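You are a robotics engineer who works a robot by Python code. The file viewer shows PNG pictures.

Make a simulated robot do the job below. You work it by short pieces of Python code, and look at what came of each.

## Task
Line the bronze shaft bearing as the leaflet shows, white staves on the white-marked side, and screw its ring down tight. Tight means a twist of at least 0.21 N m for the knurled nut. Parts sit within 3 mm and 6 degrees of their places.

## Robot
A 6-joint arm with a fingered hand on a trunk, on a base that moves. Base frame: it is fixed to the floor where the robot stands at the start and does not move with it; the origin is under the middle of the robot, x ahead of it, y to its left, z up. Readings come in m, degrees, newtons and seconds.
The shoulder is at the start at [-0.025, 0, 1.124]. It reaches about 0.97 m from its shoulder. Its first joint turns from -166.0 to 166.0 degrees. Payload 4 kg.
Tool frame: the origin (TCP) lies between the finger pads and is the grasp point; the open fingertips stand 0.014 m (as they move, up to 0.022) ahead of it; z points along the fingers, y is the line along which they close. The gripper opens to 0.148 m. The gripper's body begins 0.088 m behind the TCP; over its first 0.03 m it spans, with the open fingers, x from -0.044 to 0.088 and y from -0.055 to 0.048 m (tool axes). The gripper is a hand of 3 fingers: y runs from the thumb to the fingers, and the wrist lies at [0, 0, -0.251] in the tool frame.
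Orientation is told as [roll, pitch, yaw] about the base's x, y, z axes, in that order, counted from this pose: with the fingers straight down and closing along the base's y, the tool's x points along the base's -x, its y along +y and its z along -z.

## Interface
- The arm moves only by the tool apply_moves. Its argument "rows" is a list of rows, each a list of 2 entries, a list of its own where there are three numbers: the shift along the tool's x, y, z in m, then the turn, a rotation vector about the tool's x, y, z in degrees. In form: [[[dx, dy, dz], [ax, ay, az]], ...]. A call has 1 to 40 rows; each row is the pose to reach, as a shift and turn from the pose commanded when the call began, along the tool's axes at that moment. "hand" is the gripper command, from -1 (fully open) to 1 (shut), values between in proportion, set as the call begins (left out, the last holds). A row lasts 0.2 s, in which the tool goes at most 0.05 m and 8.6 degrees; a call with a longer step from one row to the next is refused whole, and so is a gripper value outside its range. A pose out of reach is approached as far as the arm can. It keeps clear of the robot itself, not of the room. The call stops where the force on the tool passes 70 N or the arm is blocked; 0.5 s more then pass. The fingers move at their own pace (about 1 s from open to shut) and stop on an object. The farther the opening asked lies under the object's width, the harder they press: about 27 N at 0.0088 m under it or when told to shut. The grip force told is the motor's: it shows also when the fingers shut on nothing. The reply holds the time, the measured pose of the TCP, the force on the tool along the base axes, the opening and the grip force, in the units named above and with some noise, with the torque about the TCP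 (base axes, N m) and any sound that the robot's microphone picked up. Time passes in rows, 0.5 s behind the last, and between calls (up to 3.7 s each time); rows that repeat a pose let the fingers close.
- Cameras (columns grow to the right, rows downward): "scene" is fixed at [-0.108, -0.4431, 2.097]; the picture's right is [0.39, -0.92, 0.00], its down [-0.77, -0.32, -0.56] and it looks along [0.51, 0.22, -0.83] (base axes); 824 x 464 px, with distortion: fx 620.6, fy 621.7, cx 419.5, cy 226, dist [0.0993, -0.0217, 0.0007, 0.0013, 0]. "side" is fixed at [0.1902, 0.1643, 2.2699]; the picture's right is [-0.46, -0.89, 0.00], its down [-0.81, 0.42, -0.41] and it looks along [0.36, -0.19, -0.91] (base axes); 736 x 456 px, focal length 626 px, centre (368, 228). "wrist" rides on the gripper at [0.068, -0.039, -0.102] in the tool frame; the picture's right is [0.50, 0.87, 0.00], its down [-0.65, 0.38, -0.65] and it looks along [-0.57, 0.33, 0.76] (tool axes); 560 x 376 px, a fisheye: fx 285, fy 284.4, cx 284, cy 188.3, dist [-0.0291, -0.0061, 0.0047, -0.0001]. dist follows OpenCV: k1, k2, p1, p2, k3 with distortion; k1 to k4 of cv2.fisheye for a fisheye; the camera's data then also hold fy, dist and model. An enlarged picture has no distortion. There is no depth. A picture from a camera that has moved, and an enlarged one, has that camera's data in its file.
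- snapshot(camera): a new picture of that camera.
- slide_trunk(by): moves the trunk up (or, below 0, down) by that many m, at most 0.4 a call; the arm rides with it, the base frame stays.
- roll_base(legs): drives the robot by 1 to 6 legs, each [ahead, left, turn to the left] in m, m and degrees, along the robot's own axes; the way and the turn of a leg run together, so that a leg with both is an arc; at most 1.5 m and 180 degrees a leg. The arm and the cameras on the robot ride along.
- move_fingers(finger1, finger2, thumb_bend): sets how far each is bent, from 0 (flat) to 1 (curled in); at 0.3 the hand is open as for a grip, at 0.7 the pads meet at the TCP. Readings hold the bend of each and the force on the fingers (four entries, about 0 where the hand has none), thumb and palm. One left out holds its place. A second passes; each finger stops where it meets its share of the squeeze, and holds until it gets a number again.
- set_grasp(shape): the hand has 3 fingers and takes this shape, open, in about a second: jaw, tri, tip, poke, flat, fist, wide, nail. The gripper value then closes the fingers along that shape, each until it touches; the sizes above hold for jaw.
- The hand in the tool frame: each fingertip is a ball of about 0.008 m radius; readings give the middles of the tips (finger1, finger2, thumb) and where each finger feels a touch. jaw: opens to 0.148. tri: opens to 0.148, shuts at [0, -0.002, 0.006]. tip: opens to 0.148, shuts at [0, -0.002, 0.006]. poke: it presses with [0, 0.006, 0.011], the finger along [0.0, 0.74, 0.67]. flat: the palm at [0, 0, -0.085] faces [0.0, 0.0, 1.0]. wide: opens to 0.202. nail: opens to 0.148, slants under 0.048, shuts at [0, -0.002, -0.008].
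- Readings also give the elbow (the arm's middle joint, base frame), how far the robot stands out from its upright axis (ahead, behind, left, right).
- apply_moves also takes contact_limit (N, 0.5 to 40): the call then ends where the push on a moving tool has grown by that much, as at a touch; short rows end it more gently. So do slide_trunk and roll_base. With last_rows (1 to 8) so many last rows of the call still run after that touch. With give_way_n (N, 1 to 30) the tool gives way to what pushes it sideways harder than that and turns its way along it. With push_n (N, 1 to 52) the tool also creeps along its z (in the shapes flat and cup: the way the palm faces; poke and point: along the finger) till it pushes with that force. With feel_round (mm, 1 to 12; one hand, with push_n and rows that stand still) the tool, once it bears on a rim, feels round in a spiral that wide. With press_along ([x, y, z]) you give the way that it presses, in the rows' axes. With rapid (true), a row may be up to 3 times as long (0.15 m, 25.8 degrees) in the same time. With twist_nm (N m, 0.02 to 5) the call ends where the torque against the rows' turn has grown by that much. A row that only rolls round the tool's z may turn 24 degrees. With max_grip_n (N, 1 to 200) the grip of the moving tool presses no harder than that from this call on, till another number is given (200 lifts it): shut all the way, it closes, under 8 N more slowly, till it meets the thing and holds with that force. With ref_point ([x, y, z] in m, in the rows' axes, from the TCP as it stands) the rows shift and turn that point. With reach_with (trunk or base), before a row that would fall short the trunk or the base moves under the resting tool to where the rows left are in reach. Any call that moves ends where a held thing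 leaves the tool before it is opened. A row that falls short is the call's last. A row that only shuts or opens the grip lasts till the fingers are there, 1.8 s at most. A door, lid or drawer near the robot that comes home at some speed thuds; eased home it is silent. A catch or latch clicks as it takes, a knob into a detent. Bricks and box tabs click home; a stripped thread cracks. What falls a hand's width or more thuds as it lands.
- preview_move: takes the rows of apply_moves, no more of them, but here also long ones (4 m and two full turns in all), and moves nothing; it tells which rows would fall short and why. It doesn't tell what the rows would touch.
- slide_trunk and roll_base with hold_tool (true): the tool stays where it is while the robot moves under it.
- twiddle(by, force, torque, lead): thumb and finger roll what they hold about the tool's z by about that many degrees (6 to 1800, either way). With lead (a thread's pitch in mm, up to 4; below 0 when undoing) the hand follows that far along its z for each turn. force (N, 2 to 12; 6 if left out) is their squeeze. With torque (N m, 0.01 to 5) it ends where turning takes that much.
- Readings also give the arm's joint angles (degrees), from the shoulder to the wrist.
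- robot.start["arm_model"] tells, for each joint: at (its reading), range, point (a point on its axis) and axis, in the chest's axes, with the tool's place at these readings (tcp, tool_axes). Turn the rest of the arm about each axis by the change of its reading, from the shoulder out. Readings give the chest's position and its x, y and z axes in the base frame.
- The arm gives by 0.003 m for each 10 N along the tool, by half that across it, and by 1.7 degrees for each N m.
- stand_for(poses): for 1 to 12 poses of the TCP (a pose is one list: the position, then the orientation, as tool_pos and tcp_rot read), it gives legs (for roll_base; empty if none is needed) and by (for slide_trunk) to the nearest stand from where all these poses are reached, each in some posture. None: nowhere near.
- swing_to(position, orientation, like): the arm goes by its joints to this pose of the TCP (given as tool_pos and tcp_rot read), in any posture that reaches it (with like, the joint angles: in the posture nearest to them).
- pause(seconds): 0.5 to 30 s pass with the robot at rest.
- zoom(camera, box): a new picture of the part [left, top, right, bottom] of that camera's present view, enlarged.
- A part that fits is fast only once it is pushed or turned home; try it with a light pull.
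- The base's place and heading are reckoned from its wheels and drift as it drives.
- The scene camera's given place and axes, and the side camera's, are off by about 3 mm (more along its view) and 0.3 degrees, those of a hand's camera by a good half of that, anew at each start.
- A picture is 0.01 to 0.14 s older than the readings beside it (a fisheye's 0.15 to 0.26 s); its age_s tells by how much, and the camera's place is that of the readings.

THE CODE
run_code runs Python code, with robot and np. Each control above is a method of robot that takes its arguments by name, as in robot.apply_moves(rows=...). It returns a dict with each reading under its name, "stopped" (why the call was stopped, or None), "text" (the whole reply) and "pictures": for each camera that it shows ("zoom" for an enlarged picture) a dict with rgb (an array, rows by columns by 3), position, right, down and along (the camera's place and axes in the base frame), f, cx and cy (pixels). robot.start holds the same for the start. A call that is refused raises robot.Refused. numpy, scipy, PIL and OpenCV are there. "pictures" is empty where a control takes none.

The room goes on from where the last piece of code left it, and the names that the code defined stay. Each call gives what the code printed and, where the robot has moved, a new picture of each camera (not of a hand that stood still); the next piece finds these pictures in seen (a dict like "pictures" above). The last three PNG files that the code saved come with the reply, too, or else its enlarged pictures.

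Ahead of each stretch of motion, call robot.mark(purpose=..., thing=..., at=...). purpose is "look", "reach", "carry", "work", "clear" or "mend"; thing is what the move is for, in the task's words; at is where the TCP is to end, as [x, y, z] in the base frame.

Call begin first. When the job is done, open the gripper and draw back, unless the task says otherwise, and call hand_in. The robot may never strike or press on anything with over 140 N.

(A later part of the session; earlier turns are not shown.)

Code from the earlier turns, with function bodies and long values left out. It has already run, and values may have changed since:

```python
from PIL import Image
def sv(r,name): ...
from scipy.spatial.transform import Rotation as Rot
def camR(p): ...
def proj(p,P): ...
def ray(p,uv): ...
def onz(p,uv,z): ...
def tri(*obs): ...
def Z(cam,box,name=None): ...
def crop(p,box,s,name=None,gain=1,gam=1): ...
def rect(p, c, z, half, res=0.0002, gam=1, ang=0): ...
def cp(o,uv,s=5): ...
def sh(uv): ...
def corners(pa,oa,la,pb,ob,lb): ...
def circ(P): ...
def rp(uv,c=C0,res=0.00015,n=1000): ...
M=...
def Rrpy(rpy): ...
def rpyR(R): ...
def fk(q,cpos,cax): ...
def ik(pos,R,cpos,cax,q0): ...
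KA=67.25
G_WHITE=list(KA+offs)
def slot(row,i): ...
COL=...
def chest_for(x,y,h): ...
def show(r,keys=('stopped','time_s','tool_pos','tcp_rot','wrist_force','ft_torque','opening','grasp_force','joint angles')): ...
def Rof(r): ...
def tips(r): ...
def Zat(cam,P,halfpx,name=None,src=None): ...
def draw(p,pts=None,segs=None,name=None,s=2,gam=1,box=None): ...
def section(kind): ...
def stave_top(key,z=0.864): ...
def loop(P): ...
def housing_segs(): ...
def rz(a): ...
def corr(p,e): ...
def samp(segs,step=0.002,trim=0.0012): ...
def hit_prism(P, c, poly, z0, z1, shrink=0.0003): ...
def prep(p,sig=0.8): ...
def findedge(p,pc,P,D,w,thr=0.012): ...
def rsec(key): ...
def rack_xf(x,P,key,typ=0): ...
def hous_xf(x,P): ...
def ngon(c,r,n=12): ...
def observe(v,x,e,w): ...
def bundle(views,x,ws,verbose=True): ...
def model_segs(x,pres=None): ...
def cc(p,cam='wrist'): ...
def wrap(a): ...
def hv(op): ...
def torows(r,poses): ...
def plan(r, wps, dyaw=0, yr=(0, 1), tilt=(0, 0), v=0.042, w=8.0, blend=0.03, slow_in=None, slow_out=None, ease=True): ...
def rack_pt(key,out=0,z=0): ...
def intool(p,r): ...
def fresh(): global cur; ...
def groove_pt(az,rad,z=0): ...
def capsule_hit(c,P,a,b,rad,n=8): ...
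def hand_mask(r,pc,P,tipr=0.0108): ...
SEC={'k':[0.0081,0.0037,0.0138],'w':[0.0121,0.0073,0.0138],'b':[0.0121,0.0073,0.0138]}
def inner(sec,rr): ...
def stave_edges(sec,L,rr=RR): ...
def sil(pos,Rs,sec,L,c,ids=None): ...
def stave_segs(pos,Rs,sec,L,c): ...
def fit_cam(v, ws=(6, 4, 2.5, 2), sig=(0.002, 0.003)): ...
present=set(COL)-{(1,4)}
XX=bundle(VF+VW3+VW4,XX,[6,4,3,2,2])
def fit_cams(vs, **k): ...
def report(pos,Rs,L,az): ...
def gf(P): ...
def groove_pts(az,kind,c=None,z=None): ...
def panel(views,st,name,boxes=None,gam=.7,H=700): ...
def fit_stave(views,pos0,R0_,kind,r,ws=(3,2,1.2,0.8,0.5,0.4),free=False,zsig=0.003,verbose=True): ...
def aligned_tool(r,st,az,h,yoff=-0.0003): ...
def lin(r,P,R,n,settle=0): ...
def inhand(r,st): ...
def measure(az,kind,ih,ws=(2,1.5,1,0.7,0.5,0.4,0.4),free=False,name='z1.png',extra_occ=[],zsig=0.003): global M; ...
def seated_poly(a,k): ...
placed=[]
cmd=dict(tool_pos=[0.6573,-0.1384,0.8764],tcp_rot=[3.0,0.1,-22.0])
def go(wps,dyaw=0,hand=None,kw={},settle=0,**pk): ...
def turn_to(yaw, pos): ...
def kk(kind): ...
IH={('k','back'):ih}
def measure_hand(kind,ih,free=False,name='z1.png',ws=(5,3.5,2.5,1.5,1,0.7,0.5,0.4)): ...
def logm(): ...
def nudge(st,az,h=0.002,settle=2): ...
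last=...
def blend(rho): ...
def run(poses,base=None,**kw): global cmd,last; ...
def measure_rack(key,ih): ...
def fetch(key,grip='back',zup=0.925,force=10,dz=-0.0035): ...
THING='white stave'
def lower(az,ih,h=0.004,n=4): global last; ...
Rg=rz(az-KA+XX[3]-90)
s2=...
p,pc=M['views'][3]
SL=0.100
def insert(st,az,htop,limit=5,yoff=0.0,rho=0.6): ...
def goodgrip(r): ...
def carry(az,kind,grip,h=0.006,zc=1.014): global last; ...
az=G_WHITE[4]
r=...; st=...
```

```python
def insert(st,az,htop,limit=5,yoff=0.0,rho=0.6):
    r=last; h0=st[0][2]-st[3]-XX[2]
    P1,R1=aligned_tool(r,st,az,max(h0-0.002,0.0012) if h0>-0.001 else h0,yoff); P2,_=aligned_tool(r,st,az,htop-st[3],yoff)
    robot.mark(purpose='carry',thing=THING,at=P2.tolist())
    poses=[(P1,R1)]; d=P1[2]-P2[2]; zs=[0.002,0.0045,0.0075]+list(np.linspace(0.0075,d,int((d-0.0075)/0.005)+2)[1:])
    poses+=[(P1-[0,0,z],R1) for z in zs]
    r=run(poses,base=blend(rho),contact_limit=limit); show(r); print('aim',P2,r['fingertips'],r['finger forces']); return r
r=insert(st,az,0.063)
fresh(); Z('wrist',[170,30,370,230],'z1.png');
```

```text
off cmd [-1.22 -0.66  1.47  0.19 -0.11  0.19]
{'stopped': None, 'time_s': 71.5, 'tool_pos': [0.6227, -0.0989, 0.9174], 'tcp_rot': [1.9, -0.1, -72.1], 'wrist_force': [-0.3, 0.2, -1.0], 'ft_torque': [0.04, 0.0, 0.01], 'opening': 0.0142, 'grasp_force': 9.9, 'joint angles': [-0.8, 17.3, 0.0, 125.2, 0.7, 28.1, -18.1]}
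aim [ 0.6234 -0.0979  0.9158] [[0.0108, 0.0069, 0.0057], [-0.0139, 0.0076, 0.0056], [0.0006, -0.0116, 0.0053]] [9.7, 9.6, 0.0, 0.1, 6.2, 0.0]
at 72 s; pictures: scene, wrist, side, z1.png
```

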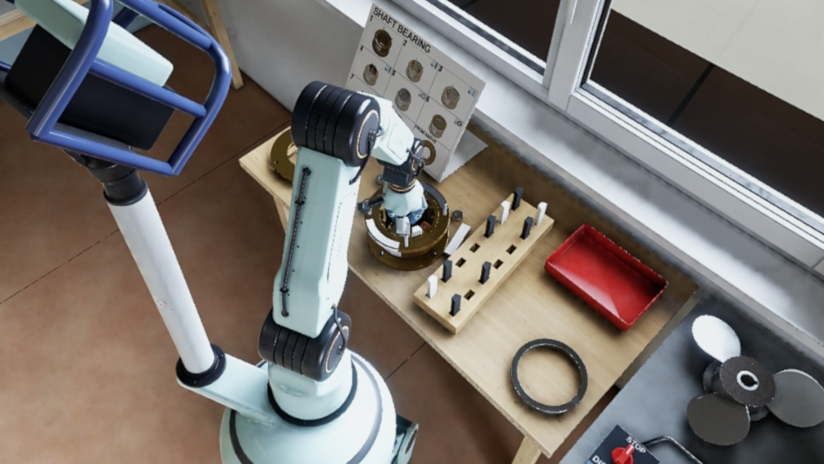

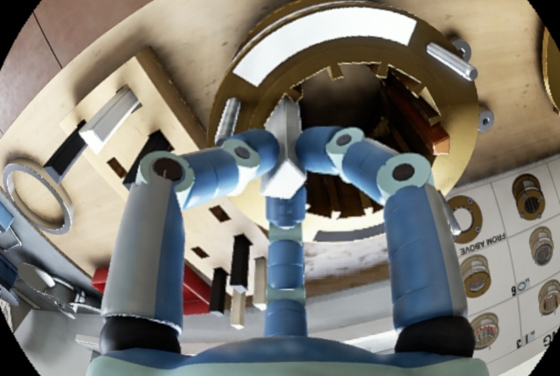

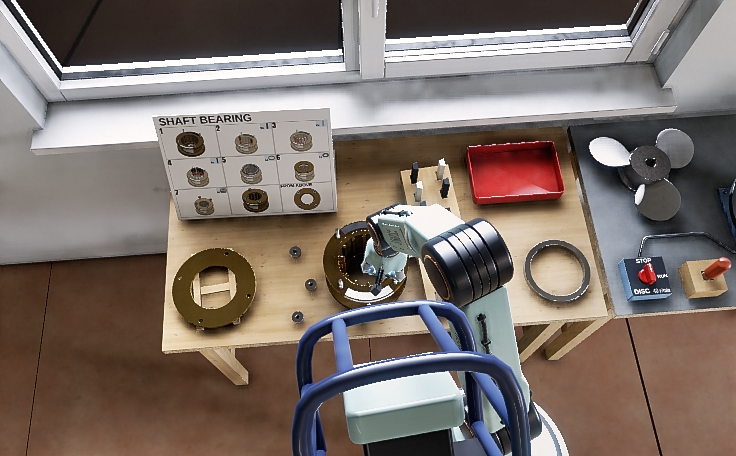

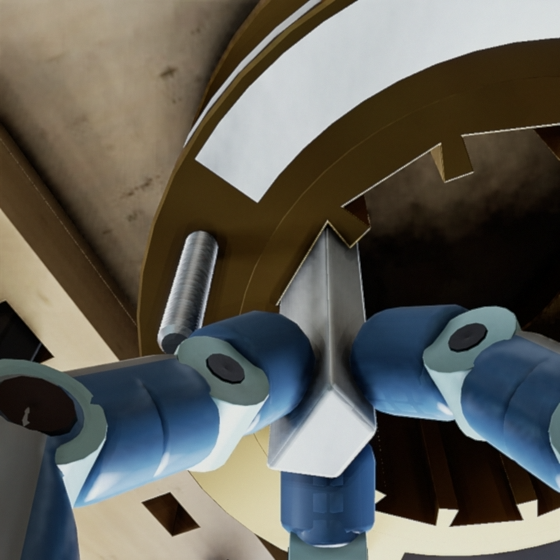

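```python
placed.append((az,'w'))
IH['s','back']=(np.array([-0.0008,-0.0063,-0.0058]),Rot.from_rotvec(np.radians([1.1,0.5,0])).as_matrix()@np.diag([1.,-1,-1]))
az=G_WHITE[2]
r=fetch((0,0))
if goodgrip(r):
    r=carry(az,'w','back'); st=measure(az,'w',IH['s','back'],ws=(3,2,1.2,1.2,1,0.7,0.5,0.4)); logm(); print(inhand(last,st)[0])
```

```text
off cmd [-0.84 -0.27  0.4   0.32  0.   -0.23]
off cmd [-0.42 -0.03  0.24  0.11 -0.16 -0.19]
{'stopped': None, 'time_s': 76.7, 'tool_pos': [0.5341, -0.2044, 0.863], 'tcp_rot': [0.2, -0.1, -18.5], 'wrist_force': [0.6, 1.3, -0.2], 'ft_torque': [0.02, 0.02, -0.04], 'opening': 0.016, 'grasp_force': 10.0, 'joint angles': [17.4, 20.4, 0.0, 137.5, 9.5, 15.0, -98.3]}
[ 0.5346 -0.2043  0.8627] [[0.0071, 0.0085, 0.0044], [-0.0081, 0.0051, 0.0045], [-0.0001, -0.0146, 0.0048]] [[0.0059, 0.0032, 0.0041], [-0.0032, 0.003, 0.005], [-0.0002, -0.0094, 0.0049]] [6.7, 5.6, 0.0, 0.1, 8.6, 0.1]
GRIP NOT AS EXPECTED [0.0111 0.0096 0.0146] [ 50.1282 147.8043 -90.3924]
at 77 s; pictures: scene, wrist, side
```

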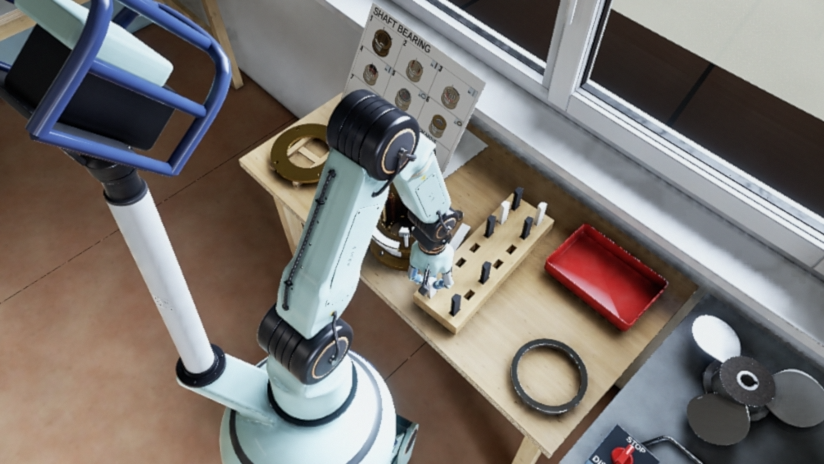

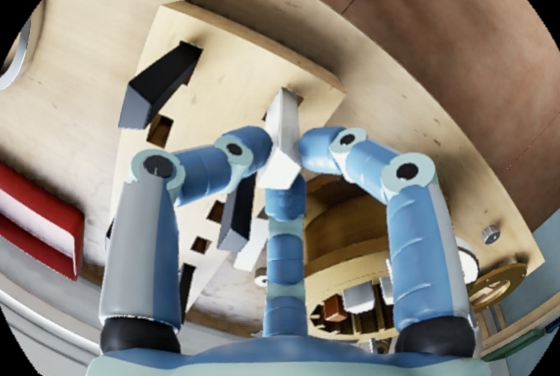

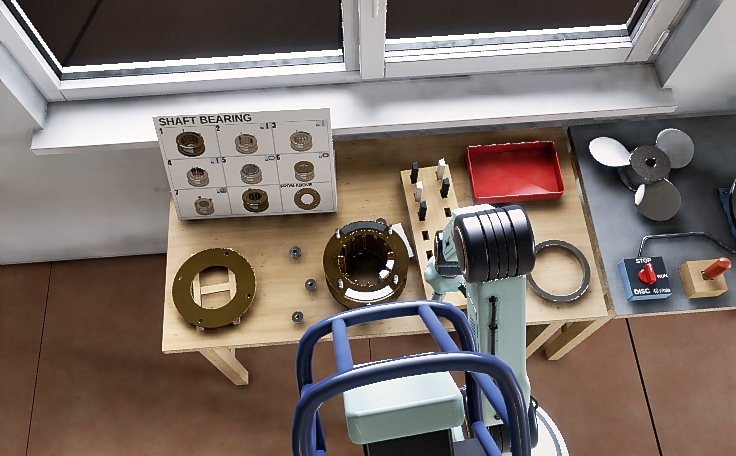

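```python
r=last; Wa=Z('wrist',[225,30,355,160]); Wh=Z('wrist',[105,0,405,300]); Wt=Z('wrist',[235,110,335,210],'z2.png')
ew=fit_cams([dict(p=Wa,cam='wrist',what='r',r=r,ws=2.5,present=present|{(0,0)}),dict(p=Wh,cam='wrist',what='r',r=r,ws=1.5,present=present|{(0,0)})],ws=(9,6,4,2.5,2))
pc=corr(Wh,ew); dW=pc['position']-cc(Wh)['position']; print('hand is really at reading +',dW*1000,' in tool axes',Rof(r).T@dW*1000)
draw(pc,segs=model_segs(XX),name='z1.png');
```

```text
cam wrist 167 0.19 [ 0.86 -0.04 -0.12] [0.005 0.009 0.035]
hand is really at reading + [-0.2796  0.8198  0.0674]  in tool axes [ 0.5251  0.6889 -0.0659]
at 77 s; pictures: z2.png, z1.png
```

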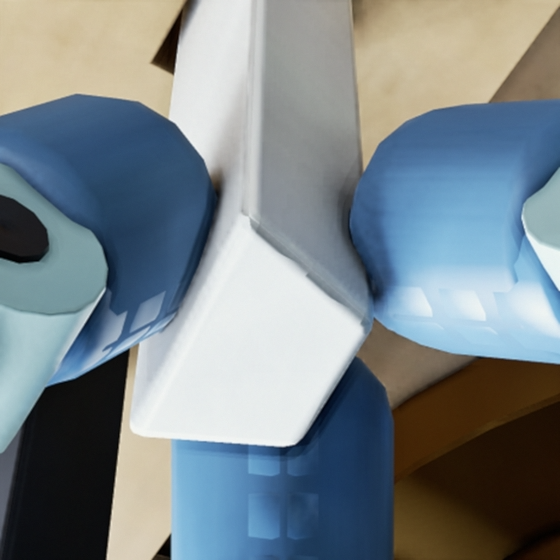

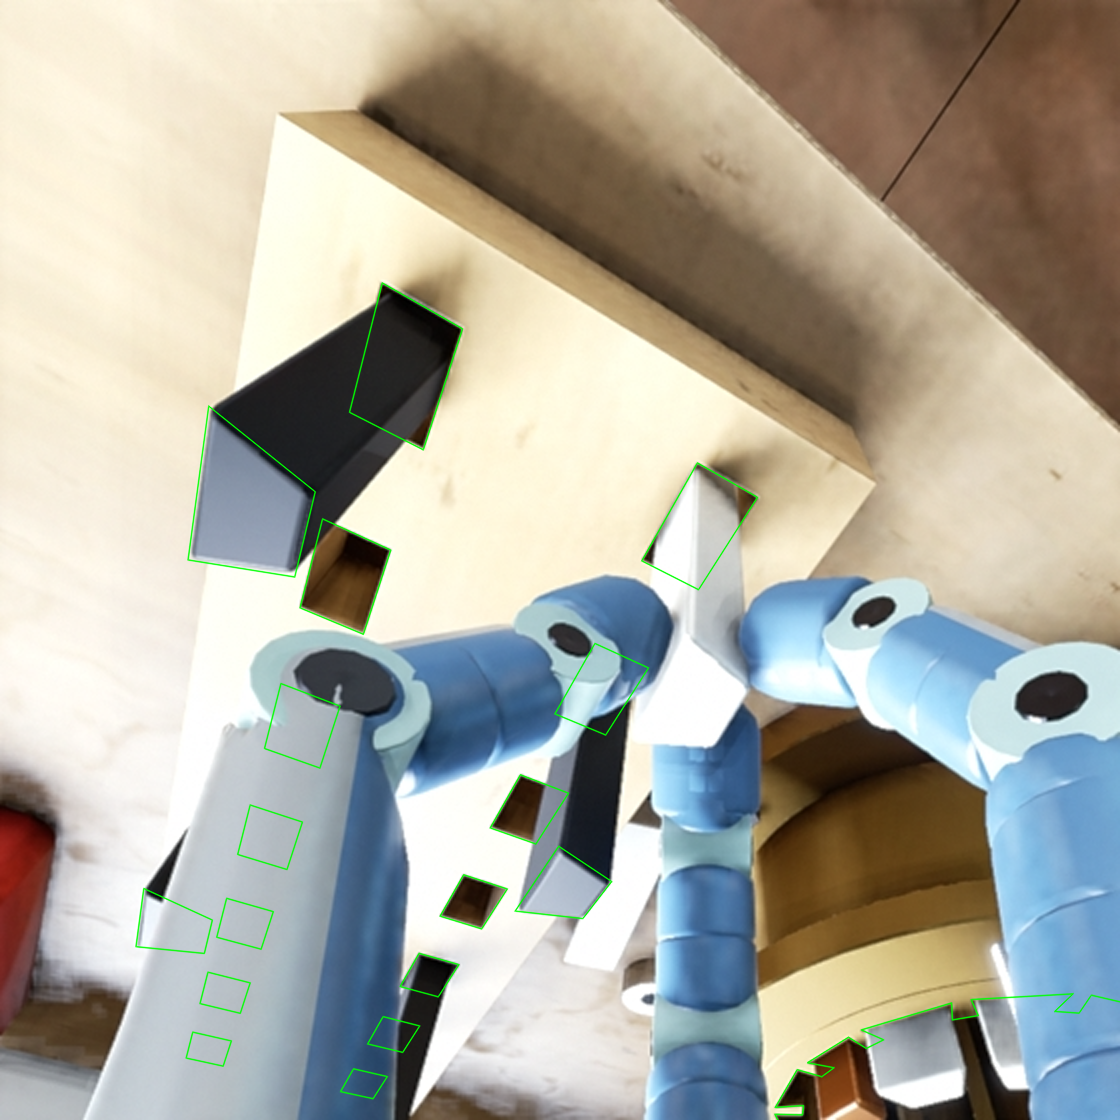

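```python
def fetch(key,grip='back',zup=0.925,force=10,dz=-0.0035):
    kind=COL[key]; g=rack_pt(key,-0.0052,dz); p0=np.array(cmd['tool_pos']); yaw=XX[7]+{'back':0,'f2':-120}[grip]
    robot.mark(purpose='reach',thing=THING,at=g.tolist())
    r=go([[p0[0],p0[1],max(zup+0.014,p0[2]+0.02)],[g[0],g[1],zup],g],dyaw=turn_to(yaw,g),hand=hv(0.036),yr=(0.17,0.85),blend=[0.014,0.025],slow_out=0.006,slow_in=0.005)
    if r['stopped']: return r
    r=run([(np.array(cmd['tool_pos']),Rof(cmd))],base=cmd,hand=1,max_grip_n=force); show(r); print(g,r['fingertips'],r.get('touch'),r['finger forces']); present.discard(key); return r
g=rack_pt((0,0),-0.0048,-0.0035)
robot.mark(purpose='mend',thing=THING,at=g.tolist())
r=run(lin(cmd,g,Rof(cmd),2),base=cmd,hand=hv(0.028))
r=run([(np.array(cmd['tool_pos']),Rof(cmd))],base=cmd,hand=1,max_grip_n=10); show(r); print(r['fingertips'],r.get('touch'),r['finger forces'],goodgrip(r))
Wt=Z('wrist',[235,110,335,210],'z2.png')
```

```text
off cmd [ 0.72  0.25 -0.4   0.13 -0.04 -0.07]
off cmd [ 0.61  0.41 -0.54  0.11 -0.03 -0.06]
{'stopped': None, 'time_s': 79.0, 'tool_pos': [0.5342, -0.2074, 0.8621], 'tcp_rot': [0.2, 0.0, -18.4], 'wrist_force': [-0.2, 0.0, 0.6], 'ft_torque': [-0.01, 0.02, 0.02], 'opening': 0.0143, 'grasp_force': 10.2, 'joint angles': [17.9, 20.5, 0.0, 137.4, 9.7, 15.1, -99.1]}
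[[0.0128, 0.0066, 0.0062], [-0.012, 0.007, 0.0063], [0.0002, -0.0145, 0.0064]] [[0.0075, 0.0037, 0.0058], [-0.0072, 0.0041, 0.0055], [0.0004, -0.0103, 0.0051]] [9.4, 9.2, 0.0, 0.1, 8.7, 0.0] True
at 79 s; pictures: scene, wrist, side, z2.png
```

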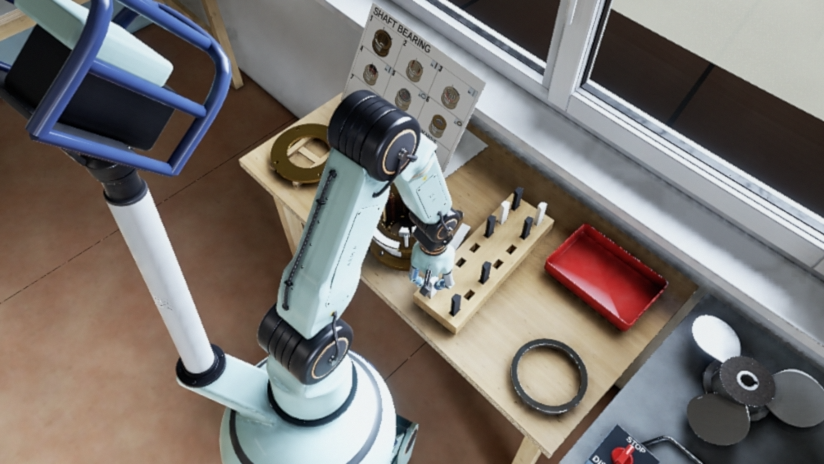

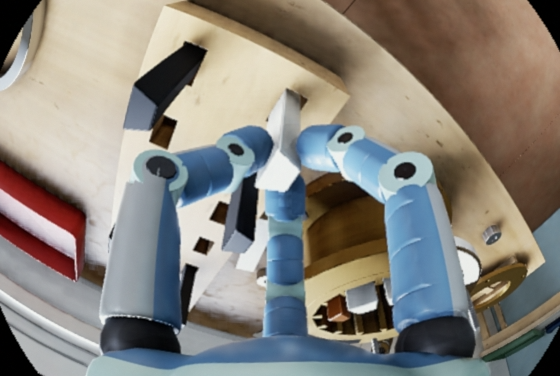

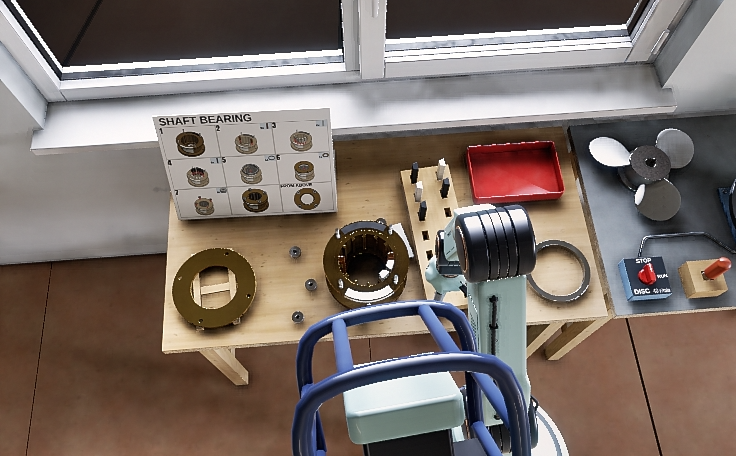

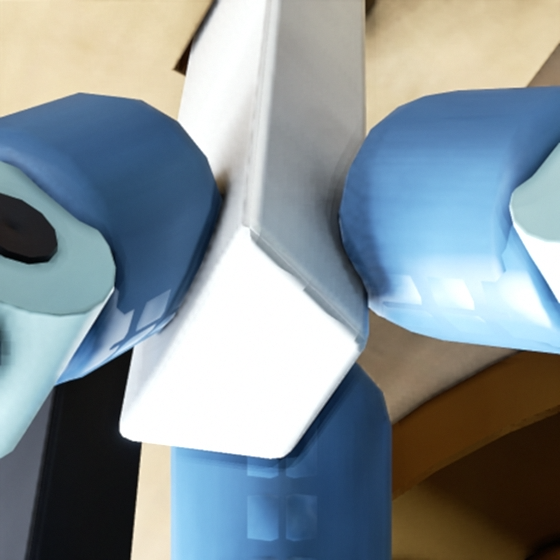

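```python
Wt0=Z('wrist',[235,120,335,220]); p0=np.array(cmd['tool_pos'])
robot.mark(purpose='carry',thing=THING,at=(p0+[0,0,0.022]).tolist())
r=go([p0+[0,0,0.022]],slow_out=0.004,slow_in=0.008); show(r); print(r['fingertips'],r.get('touch'),r['finger forces'])
Wt1=Z('wrist',[235,120,335,220]); Image.fromarray(np.hstack([Wt0['rgb'],Wt1['rgb']])).save('z2.png')
ih=measure_hand('w',(np.array([0,-0.0098,-0.0065]),Rot.from_rotvec(np.radians([-2,0,0])).as_matrix()@np.diag([1.,-1,-1])),ws=(3,2,1.5,1,0.7,0.5,0.4))
```

```text
off cmd [-0.58 -1.55  0.14  0.19 -0.06 -0.05]
{'stopped': None, 'time_s': 80.0, 'tool_pos': [0.5331, -0.2093, 0.8847], 'tcp_rot': [0.2, 0.0, -18.4], 'wrist_force': [-0.4, -0.8, -0.6], 'ft_torque': [0.03, 0.02, -0.01], 'opening': 0.0144, 'grasp_force': 10.1, 'joint angles': [18.4, 16.7, 0.0, 137.5, 8.1, 18.7, -97.8]}
[[0.0127, 0.0071, 0.006], [-0.0116, 0.0077, 0.0062], [-0.0001, -0.015, 0.0051]] [[0.0075, 0.0042, 0.0062], [-0.0073, 0.0044, 0.0063], [-0.0002, -0.0102, 0.0054]] [9.6, 9.0, 0.0, 0.1, 8.6, 0.0]
stave fit [(72, 0.05), (39, 0.05)] []
in hand [-1.2 -8.4 -2.8] bottom [ 0.5 -3.4 97.1] rot change [-0.9  0.9 -1.4] [0.0124 0.0073 0.0137] 0.10000003823372569
at 80 s; pictures: scene, wrist, side, z2.png, z1.png
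```

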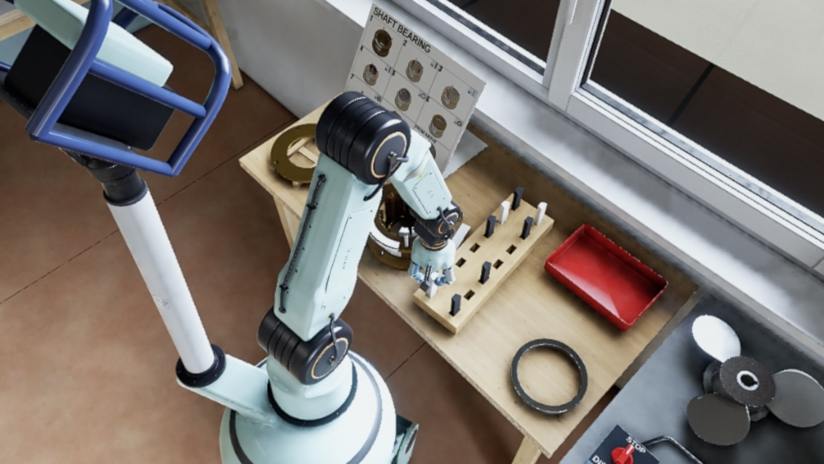

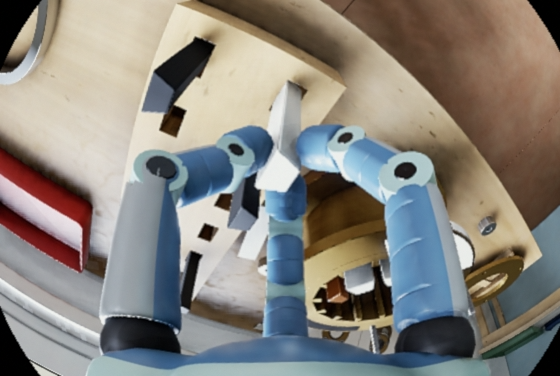

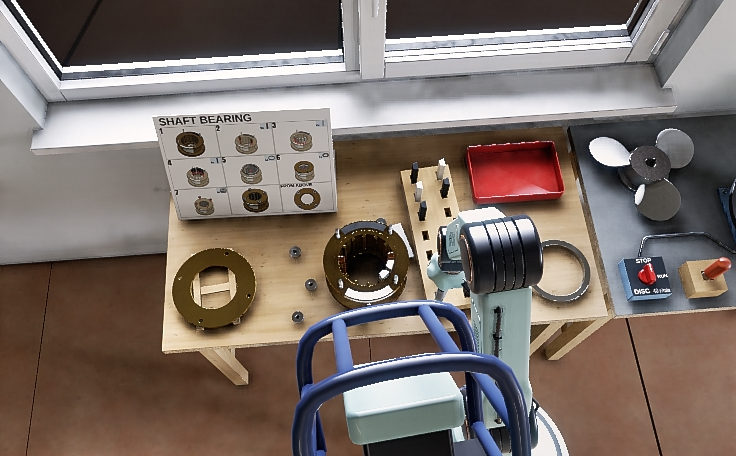

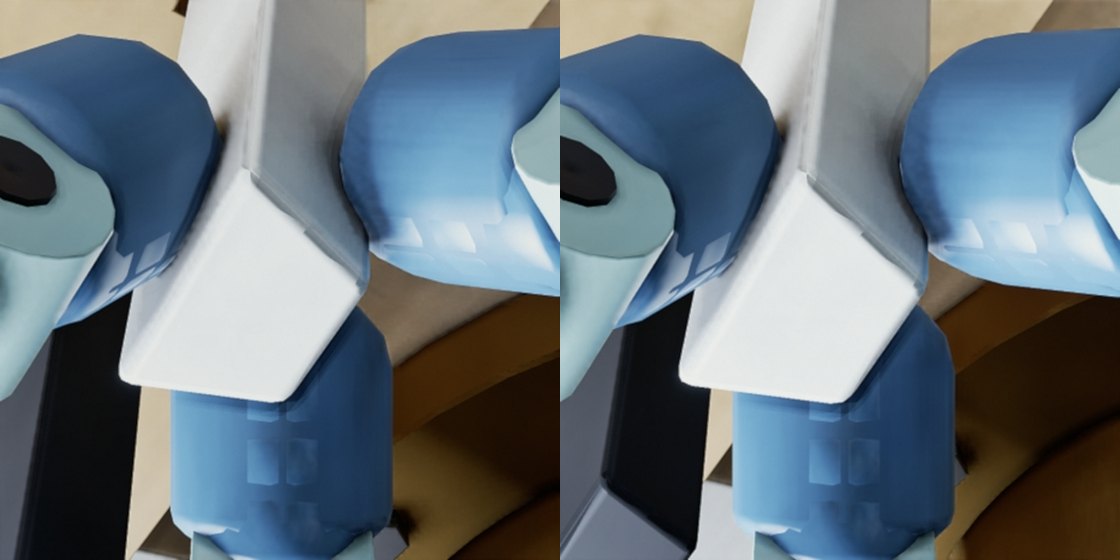

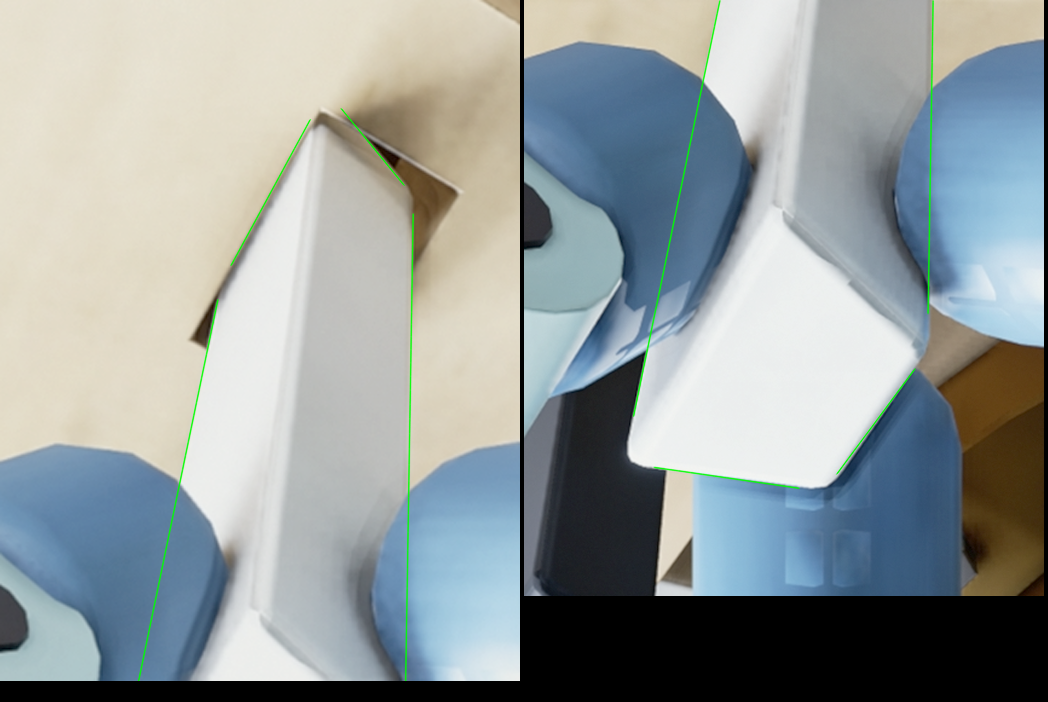

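```python
ihN=IH['s','back']
IH['s','back']=(np.array([-0.0002,-0.0100,-0.005]),Rot.from_rotvec(np.radians([-3.3,0.2,-1])).as_matrix()@np.diag([1.,-1,-1]))
r=carry(az,'w','back',h=0.007); st=measure(az,'w',IH['s','back'],ws=(4,3,2,1.2,1.2,1,0.7,0.5,0.4)); logm(); print(inhand(last,st)[0])
```

```text
off cmd [ 0.91 -0.07 -0.83 -0.06  0.04 -0.02]
{'stopped': None, 'time_s': 84.8, 'tool_pos': [0.6364, -0.0484, 0.9599], 'tcp_rot': [-3.2, -0.3, -126.9], 'wrist_force': [0.0, 0.7, -0.2], 'ft_torque': [0.0, -0.02, 0.0], 'opening': 0.0144, 'grasp_force': 10.6, 'joint angles': [-6.9, 15.8, 0.0, 117.1, 1.6, 42.1, 42.3]}
[[0.0127, 0.0071, 0.006], [-0.0104, 0.0065, 0.0058], [-0.0001, -0.015, 0.0051]] [9.5, 8.8, 0.0, 0.0, 8.7, 0.0]
cam wrist 104 0.24 [-1.11 -0.59  1.35] [ 0.021 -0.024 -0.063]
cam scene 105 0.19 [-0.14  0.17 -0.48] [0.007 0.001 0.004]
cam side 51 0.08 [-0.02 -0.   -0.03] [-0.001 -0.006 -0.011]
stave fit [(73, 0.04), (40, 0.02), (105, 0.15), (44, 0.03)] [ 0.01  0.07 -0.09  0.07]
top in groove frame [  0.63  -0.73 106.39] bottom [0.66 1.14 6.41] rot [ 1.07 -0.04  2.33]
[-0.0001 -0.01   -0.0048]
at 85 s; pictures: scene, wrist, side, z1.png
```

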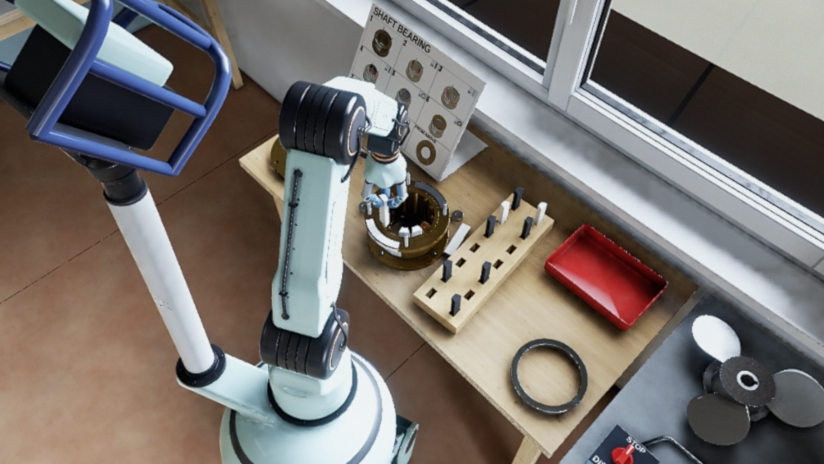

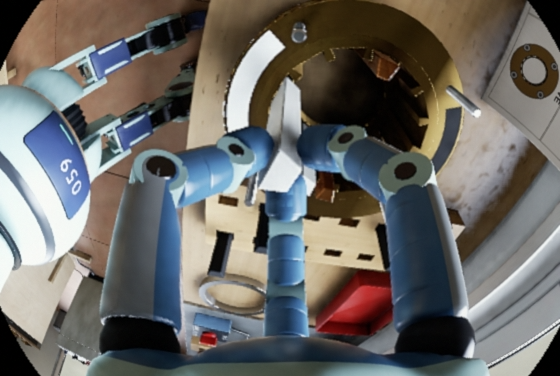

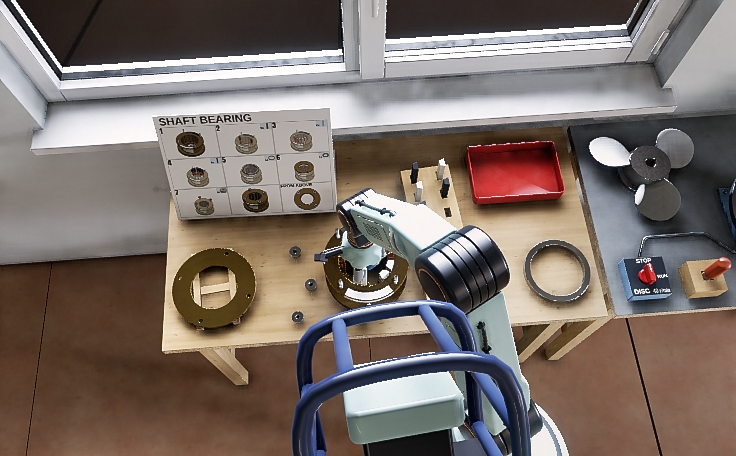

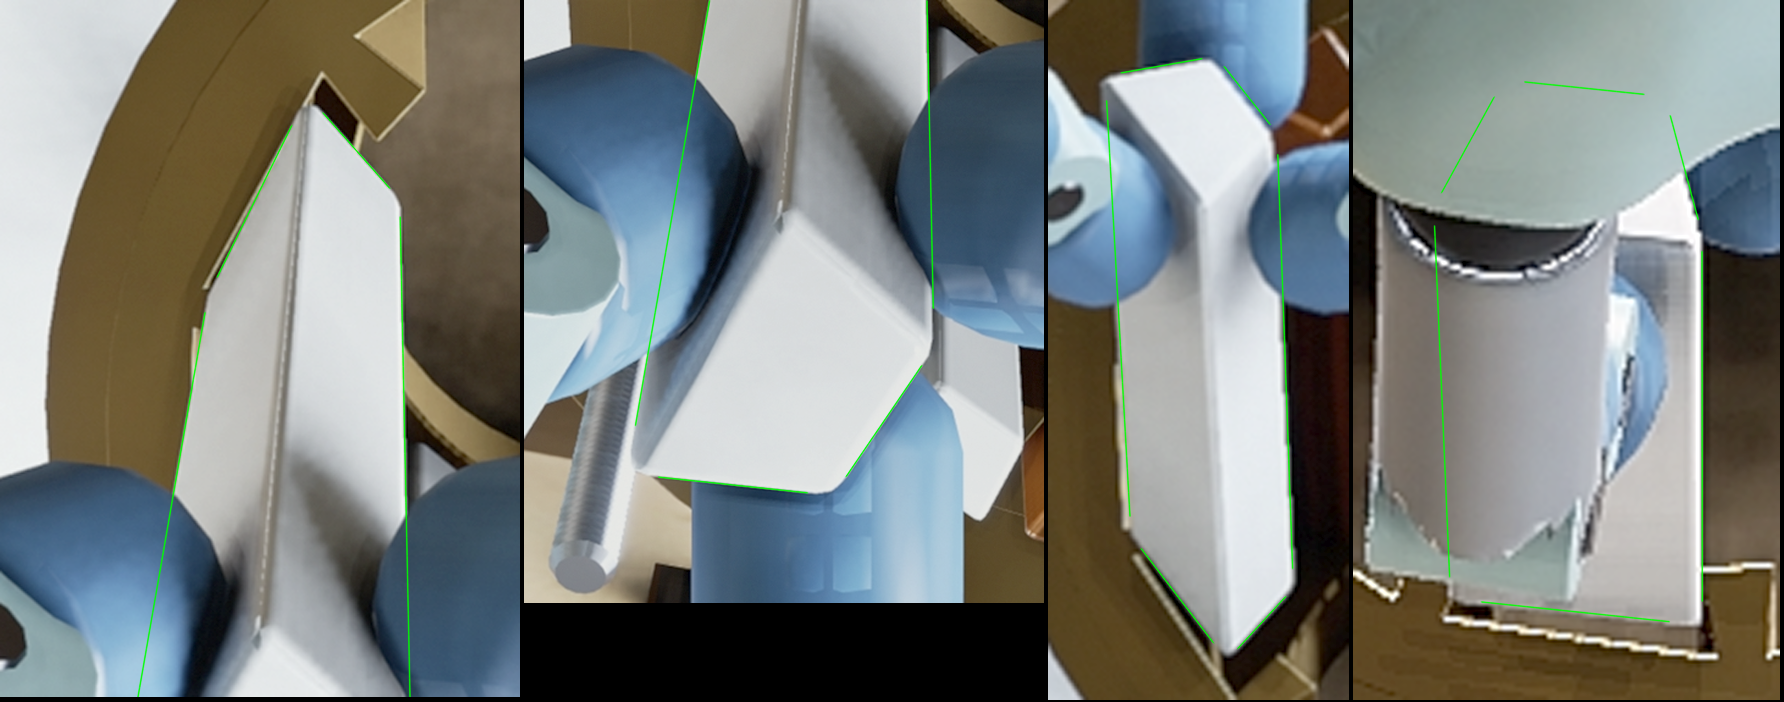

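```python
r=insert(st,az,0.026)
fresh(); Z('wrist',[170,30,370,230],'z1.png');
```

```text
off cmd [ 0.53 -0.71  0.03 -0.22 -0.06 -0.07]
{'stopped': None, 'time_s': 89.1, 'tool_pos': [0.6353, -0.0495, 0.8799], 'tcp_rot': [-2.0, -0.4, -129.3], 'wrist_force': [1.3, 0.2, 0.1], 'ft_torque': [0.01, 0.0, 0.0], 'opening': 0.0146, 'grasp_force': 9.8, 'joint angles': [-7.2, 25.1, 0.0, 119.7, 0.6, 29.2, 45.5]}
aim [ 0.6353 -0.0489  0.8797] [[0.0127, 0.0071, 0.006], [-0.0104, 0.0065, 0.0058], [-0.0001, -0.015, 0.0051]] [9.7, 9.1, 0.0, 0.0, 8.4, 0.0]
at 89 s; pictures: scene, wrist, side, z1.png
```

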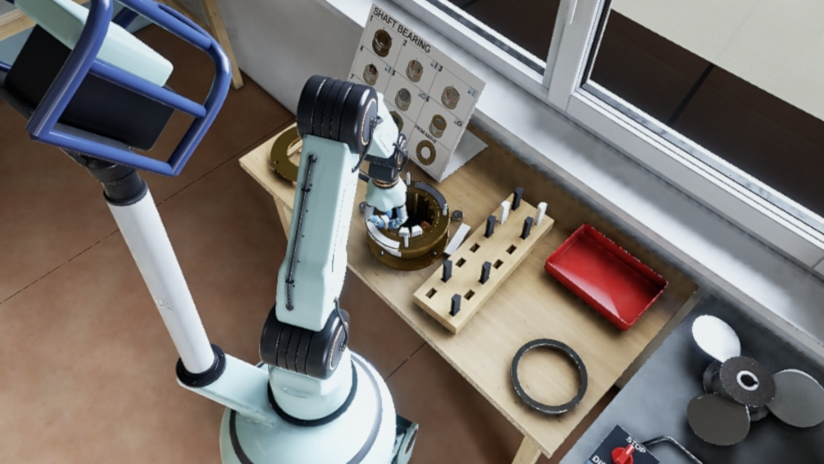

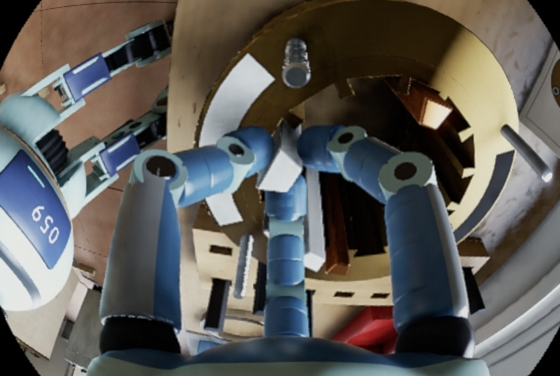

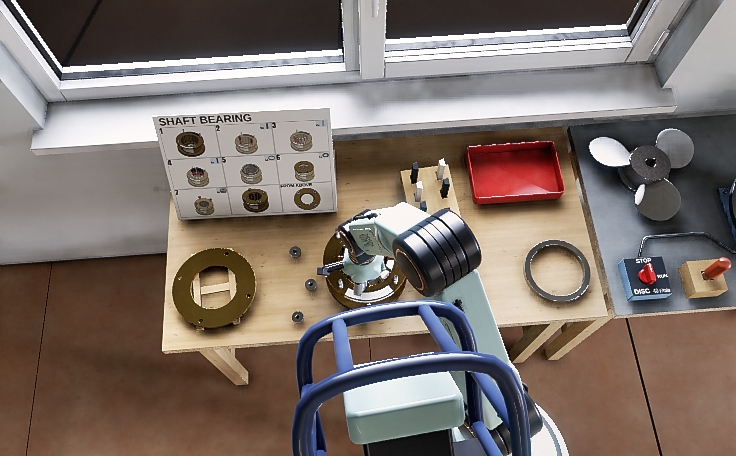

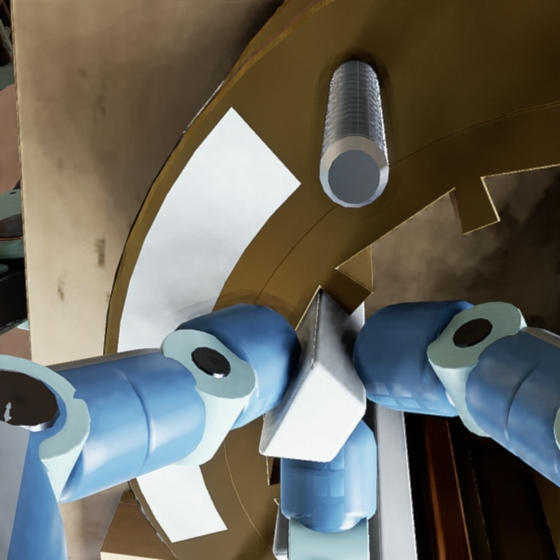

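```python
placed.append((az,'w'))
INWS=0.007
def fetch(key,grip='back',zup=0.925,force=10,dz=-0.0042):
    kind=COL[key]; g=rack_pt(key,-INWS,dz); p0=np.array(cmd['tool_pos']); yaw=XX[7]+{'back':0,'f2':-120}[grip]
    robot.mark(purpose='reach',thing=THING,at=g.tolist())
    r=go([[p0[0],p0[1],max(zup+0.014,p0[2]+0.02)],[g[0],g[1],zup],g],dyaw=turn_to(yaw,g),hand=hv(0.036),yr=(0.15,0.85),blend=[0.014,0.025],slow_out=0.006,slow_in=0.005)
    if r['stopped']: return r
    r=run([(np.array(cmd['tool_pos']),Rof(cmd))],base=cmd,hand=1,max_grip_n=force); show(r); print(g,r['fingertips'],r.get('touch'),r['finger forces']); present.discard(key)
    # the stave's end is still in its pocket, its top lies against the finger on its back
    R=Rof(r); t=np.array(r['fingertips']); i={'back':2,'f2':1}[grip]; Rp=rz(XX[7]+180); o=R.T@Rp[:,1]; l=R.T@Rp[:,0]
    bot=R.T@(rack_pt(key,0,-SL)-r['tool_pos']); top=o*(t[i]@o-0.0050)+l*(t[[j for j in range(3) if j!=i]].mean(0)@l); top[2]=bot[2]-SL-0.0012
    z=(top-bot)/np.linalg.norm(top-bot); x=np.cross(o,z); x/=np.linalg.norm(x)
    IH['s',grip]=(top,np.c_[x,np.cross(z,x),z]); print('in hand guess',(top*1000).round(1),(bot*1000).round(1))
    return r
az=G_WHITE[1]
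r=fetch((0,5))
if goodgrip(r):
    r=carry(az,'w','back'); st=measure(az,'w',IH['s','back'],ws=(4,3,2,1.2,1.2,1,0.7,0.5,0.4)); logm(); print(inhand(last,st)[0])
```

```text
off cmd [ 0.45  0.45  0.1  -0.03 -0.1   0.17]
off cmd [ 0.28  0.38  0.08 -0.03 -0.08  0.15]
{'stopped': None, 'time_s': 95.4, 'tool_pos': [0.7968, -0.2919, 0.8621], 'tcp_rot': [0.0, -0.1, -18.1], 'wrist_force': [0.4, 0.0, -0.4], 'ft_torque': [0.04, 0.01, 0.01], 'opening': 0.0154, 'grasp_force': 9.9, 'joint angles': [17.7, 46.8, 0.0, 77.5, 3.1, 48.4, -91.9]}
[ 0.7964 -0.2923  0.862 ] [[0.0138, 0.007, 0.0049], [-0.0111, 0.0064, 0.0061], [-0.0005, -0.0146, 0.0058]] [[0.0088, 0.0047, 0.0056], [-0.0063, 0.004, 0.0054], [-0.0011, -0.0101, 0.0047]] [8.1, 8.2, 0.0, 0.0, 7.6, 0.1]
in hand guess [ 1.4 -9.6 -5.3] [ 0.4 -7.5 95.9]
off cmd [-0.27  1.01 -0.79 -0.09  0.03  0.22]
{'stopped': None, 'time_s': 101.5, 'tool_pos': [0.6535, -0.0309, 0.9587], 'tcp_rot': [-1.1, 0.5, -152.3], 'wrist_force': [0.0, 0.1, -0.3], 'ft_torque': [-0.01, 0.04, -0.02], 'opening': 0.0151, 'grasp_force': 9.8, 'joint angles': [-9.7, 16.9, 0.0, 115.4, -0.3, 40.0, 71.7]}
[[0.0138, 0.007, 0.0049], [-0.0111, 0.0064, 0.0061], [-0.0005, -0.0146, 0.0058]] [9.1, 8.7, 0.1, 0.0, 7.5, 0.0]
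cam wrist 97 0.17 [-0.43  0.18 -0.42] [-0.001  0.018 -0.051]
cam scene 115 0.2 [ 0.   -0.04  0.06] [ 0.002 -0.009  0.031]
cam side 19 0.13 [-0.01 -0.01 -0.02] [ 0.002 -0.002 -0.001]
stave fit [(74, 0.03), (39, 0.03), (106, 0.37), (53, 0.07)] [-0.09 -0.03 -0.06  0.12]
top in groove frame [  0.94   1.93 105.78] bottom [1.66 0.78 5.79] rot [-0.66 -0.42 -0.59]
[ 0.0022 -0.0104 -0.0058]
at 101 s; pictures: scene, wrist, side, z1.png
```

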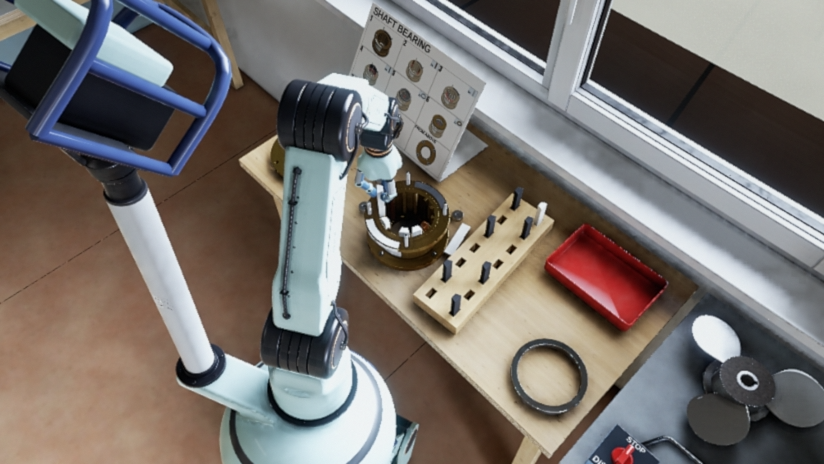

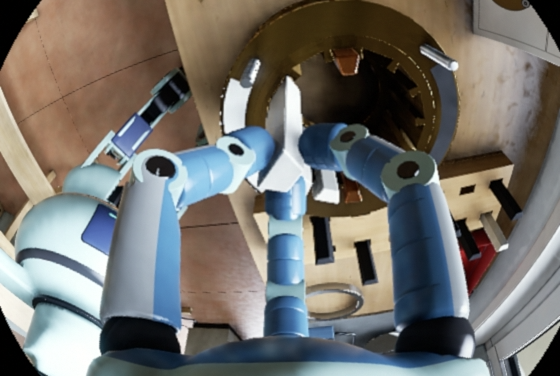

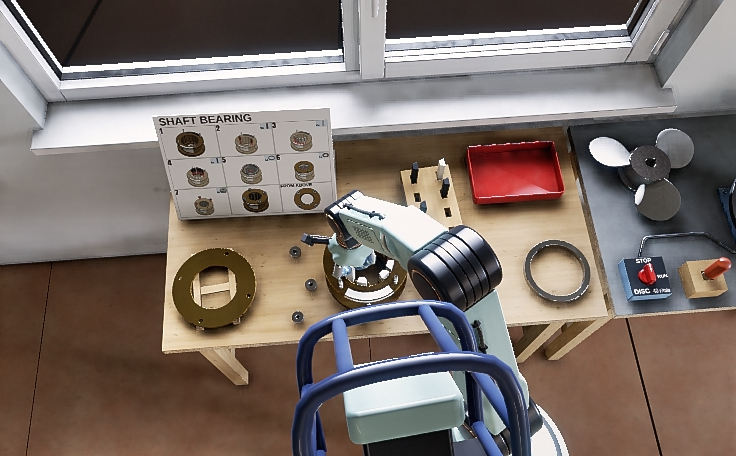

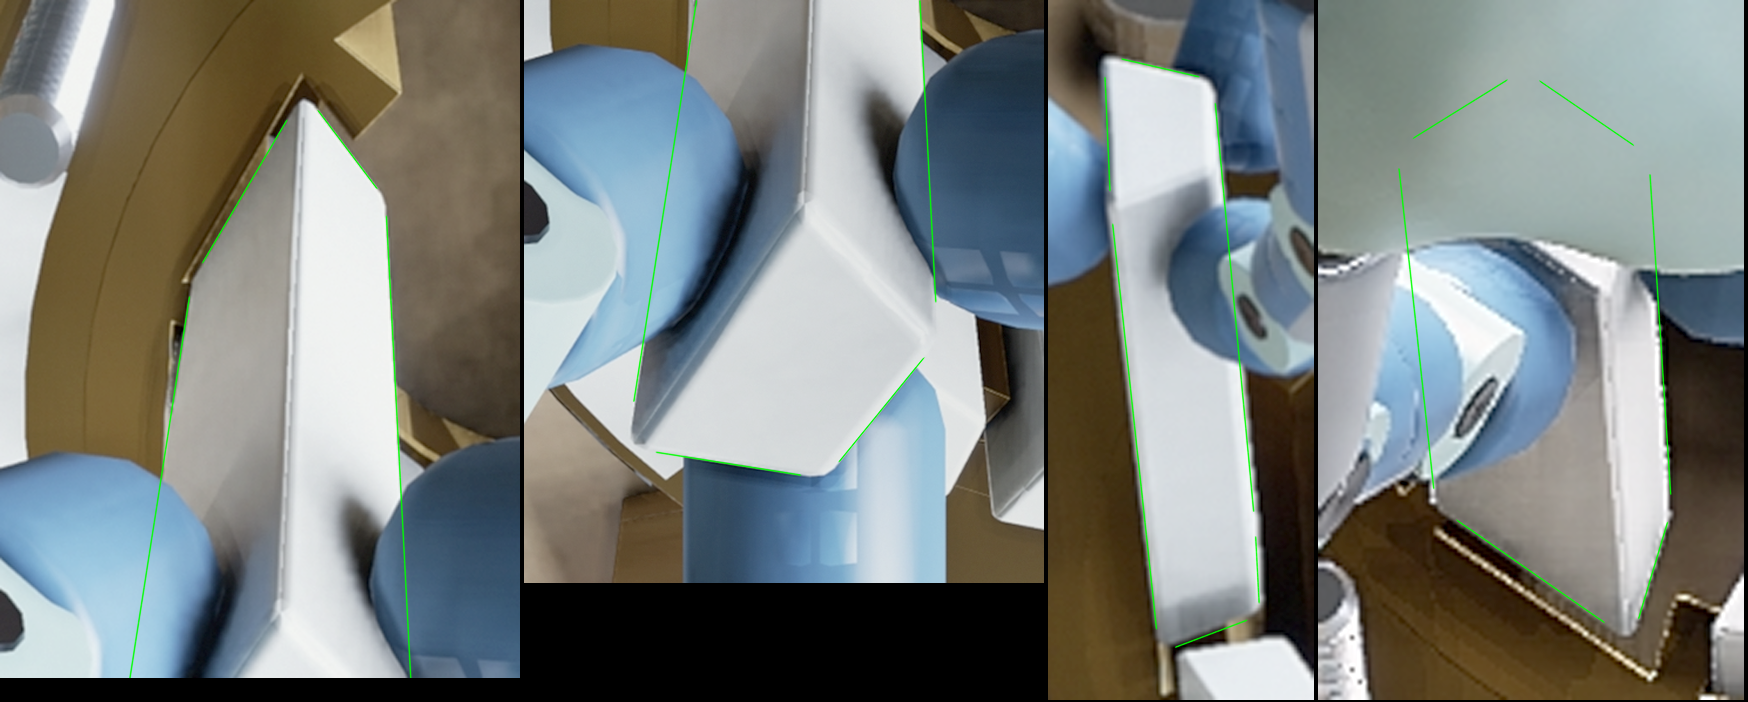

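```python
r=insert(st,az,0.065)
fresh(); Z('wrist',[170,30,370,230],'z1.png');
```

```text
off cmd [-2.1  -0.04  0.74 -0.05  0.11  0.06]
{'stopped': None, 'time_s': 104.1, 'tool_pos': [0.6517, -0.0335, 0.9189], 'tcp_rot': [-1.8, 0.0, -151.7], 'wrist_force': [0.3, 0.2, -1.0], 'ft_torque': [-0.04, 0.04, -0.04], 'opening': 0.0155, 'grasp_force': 9.9, 'joint angles': [-8.8, 21.7, 0.0, 116.2, 1.0, 35.1, 69.3]}
aim [ 0.6536 -0.033   0.9178] [[0.0138, 0.007, 0.0049], [-0.0111, 0.0064, 0.0061], [-0.0005, -0.0146, 0.0058]] [9.5, 8.7, 0.0, 0.0, 8.0, 0.0]
at 104 s; pictures: scene, wrist, side, z1.png
```

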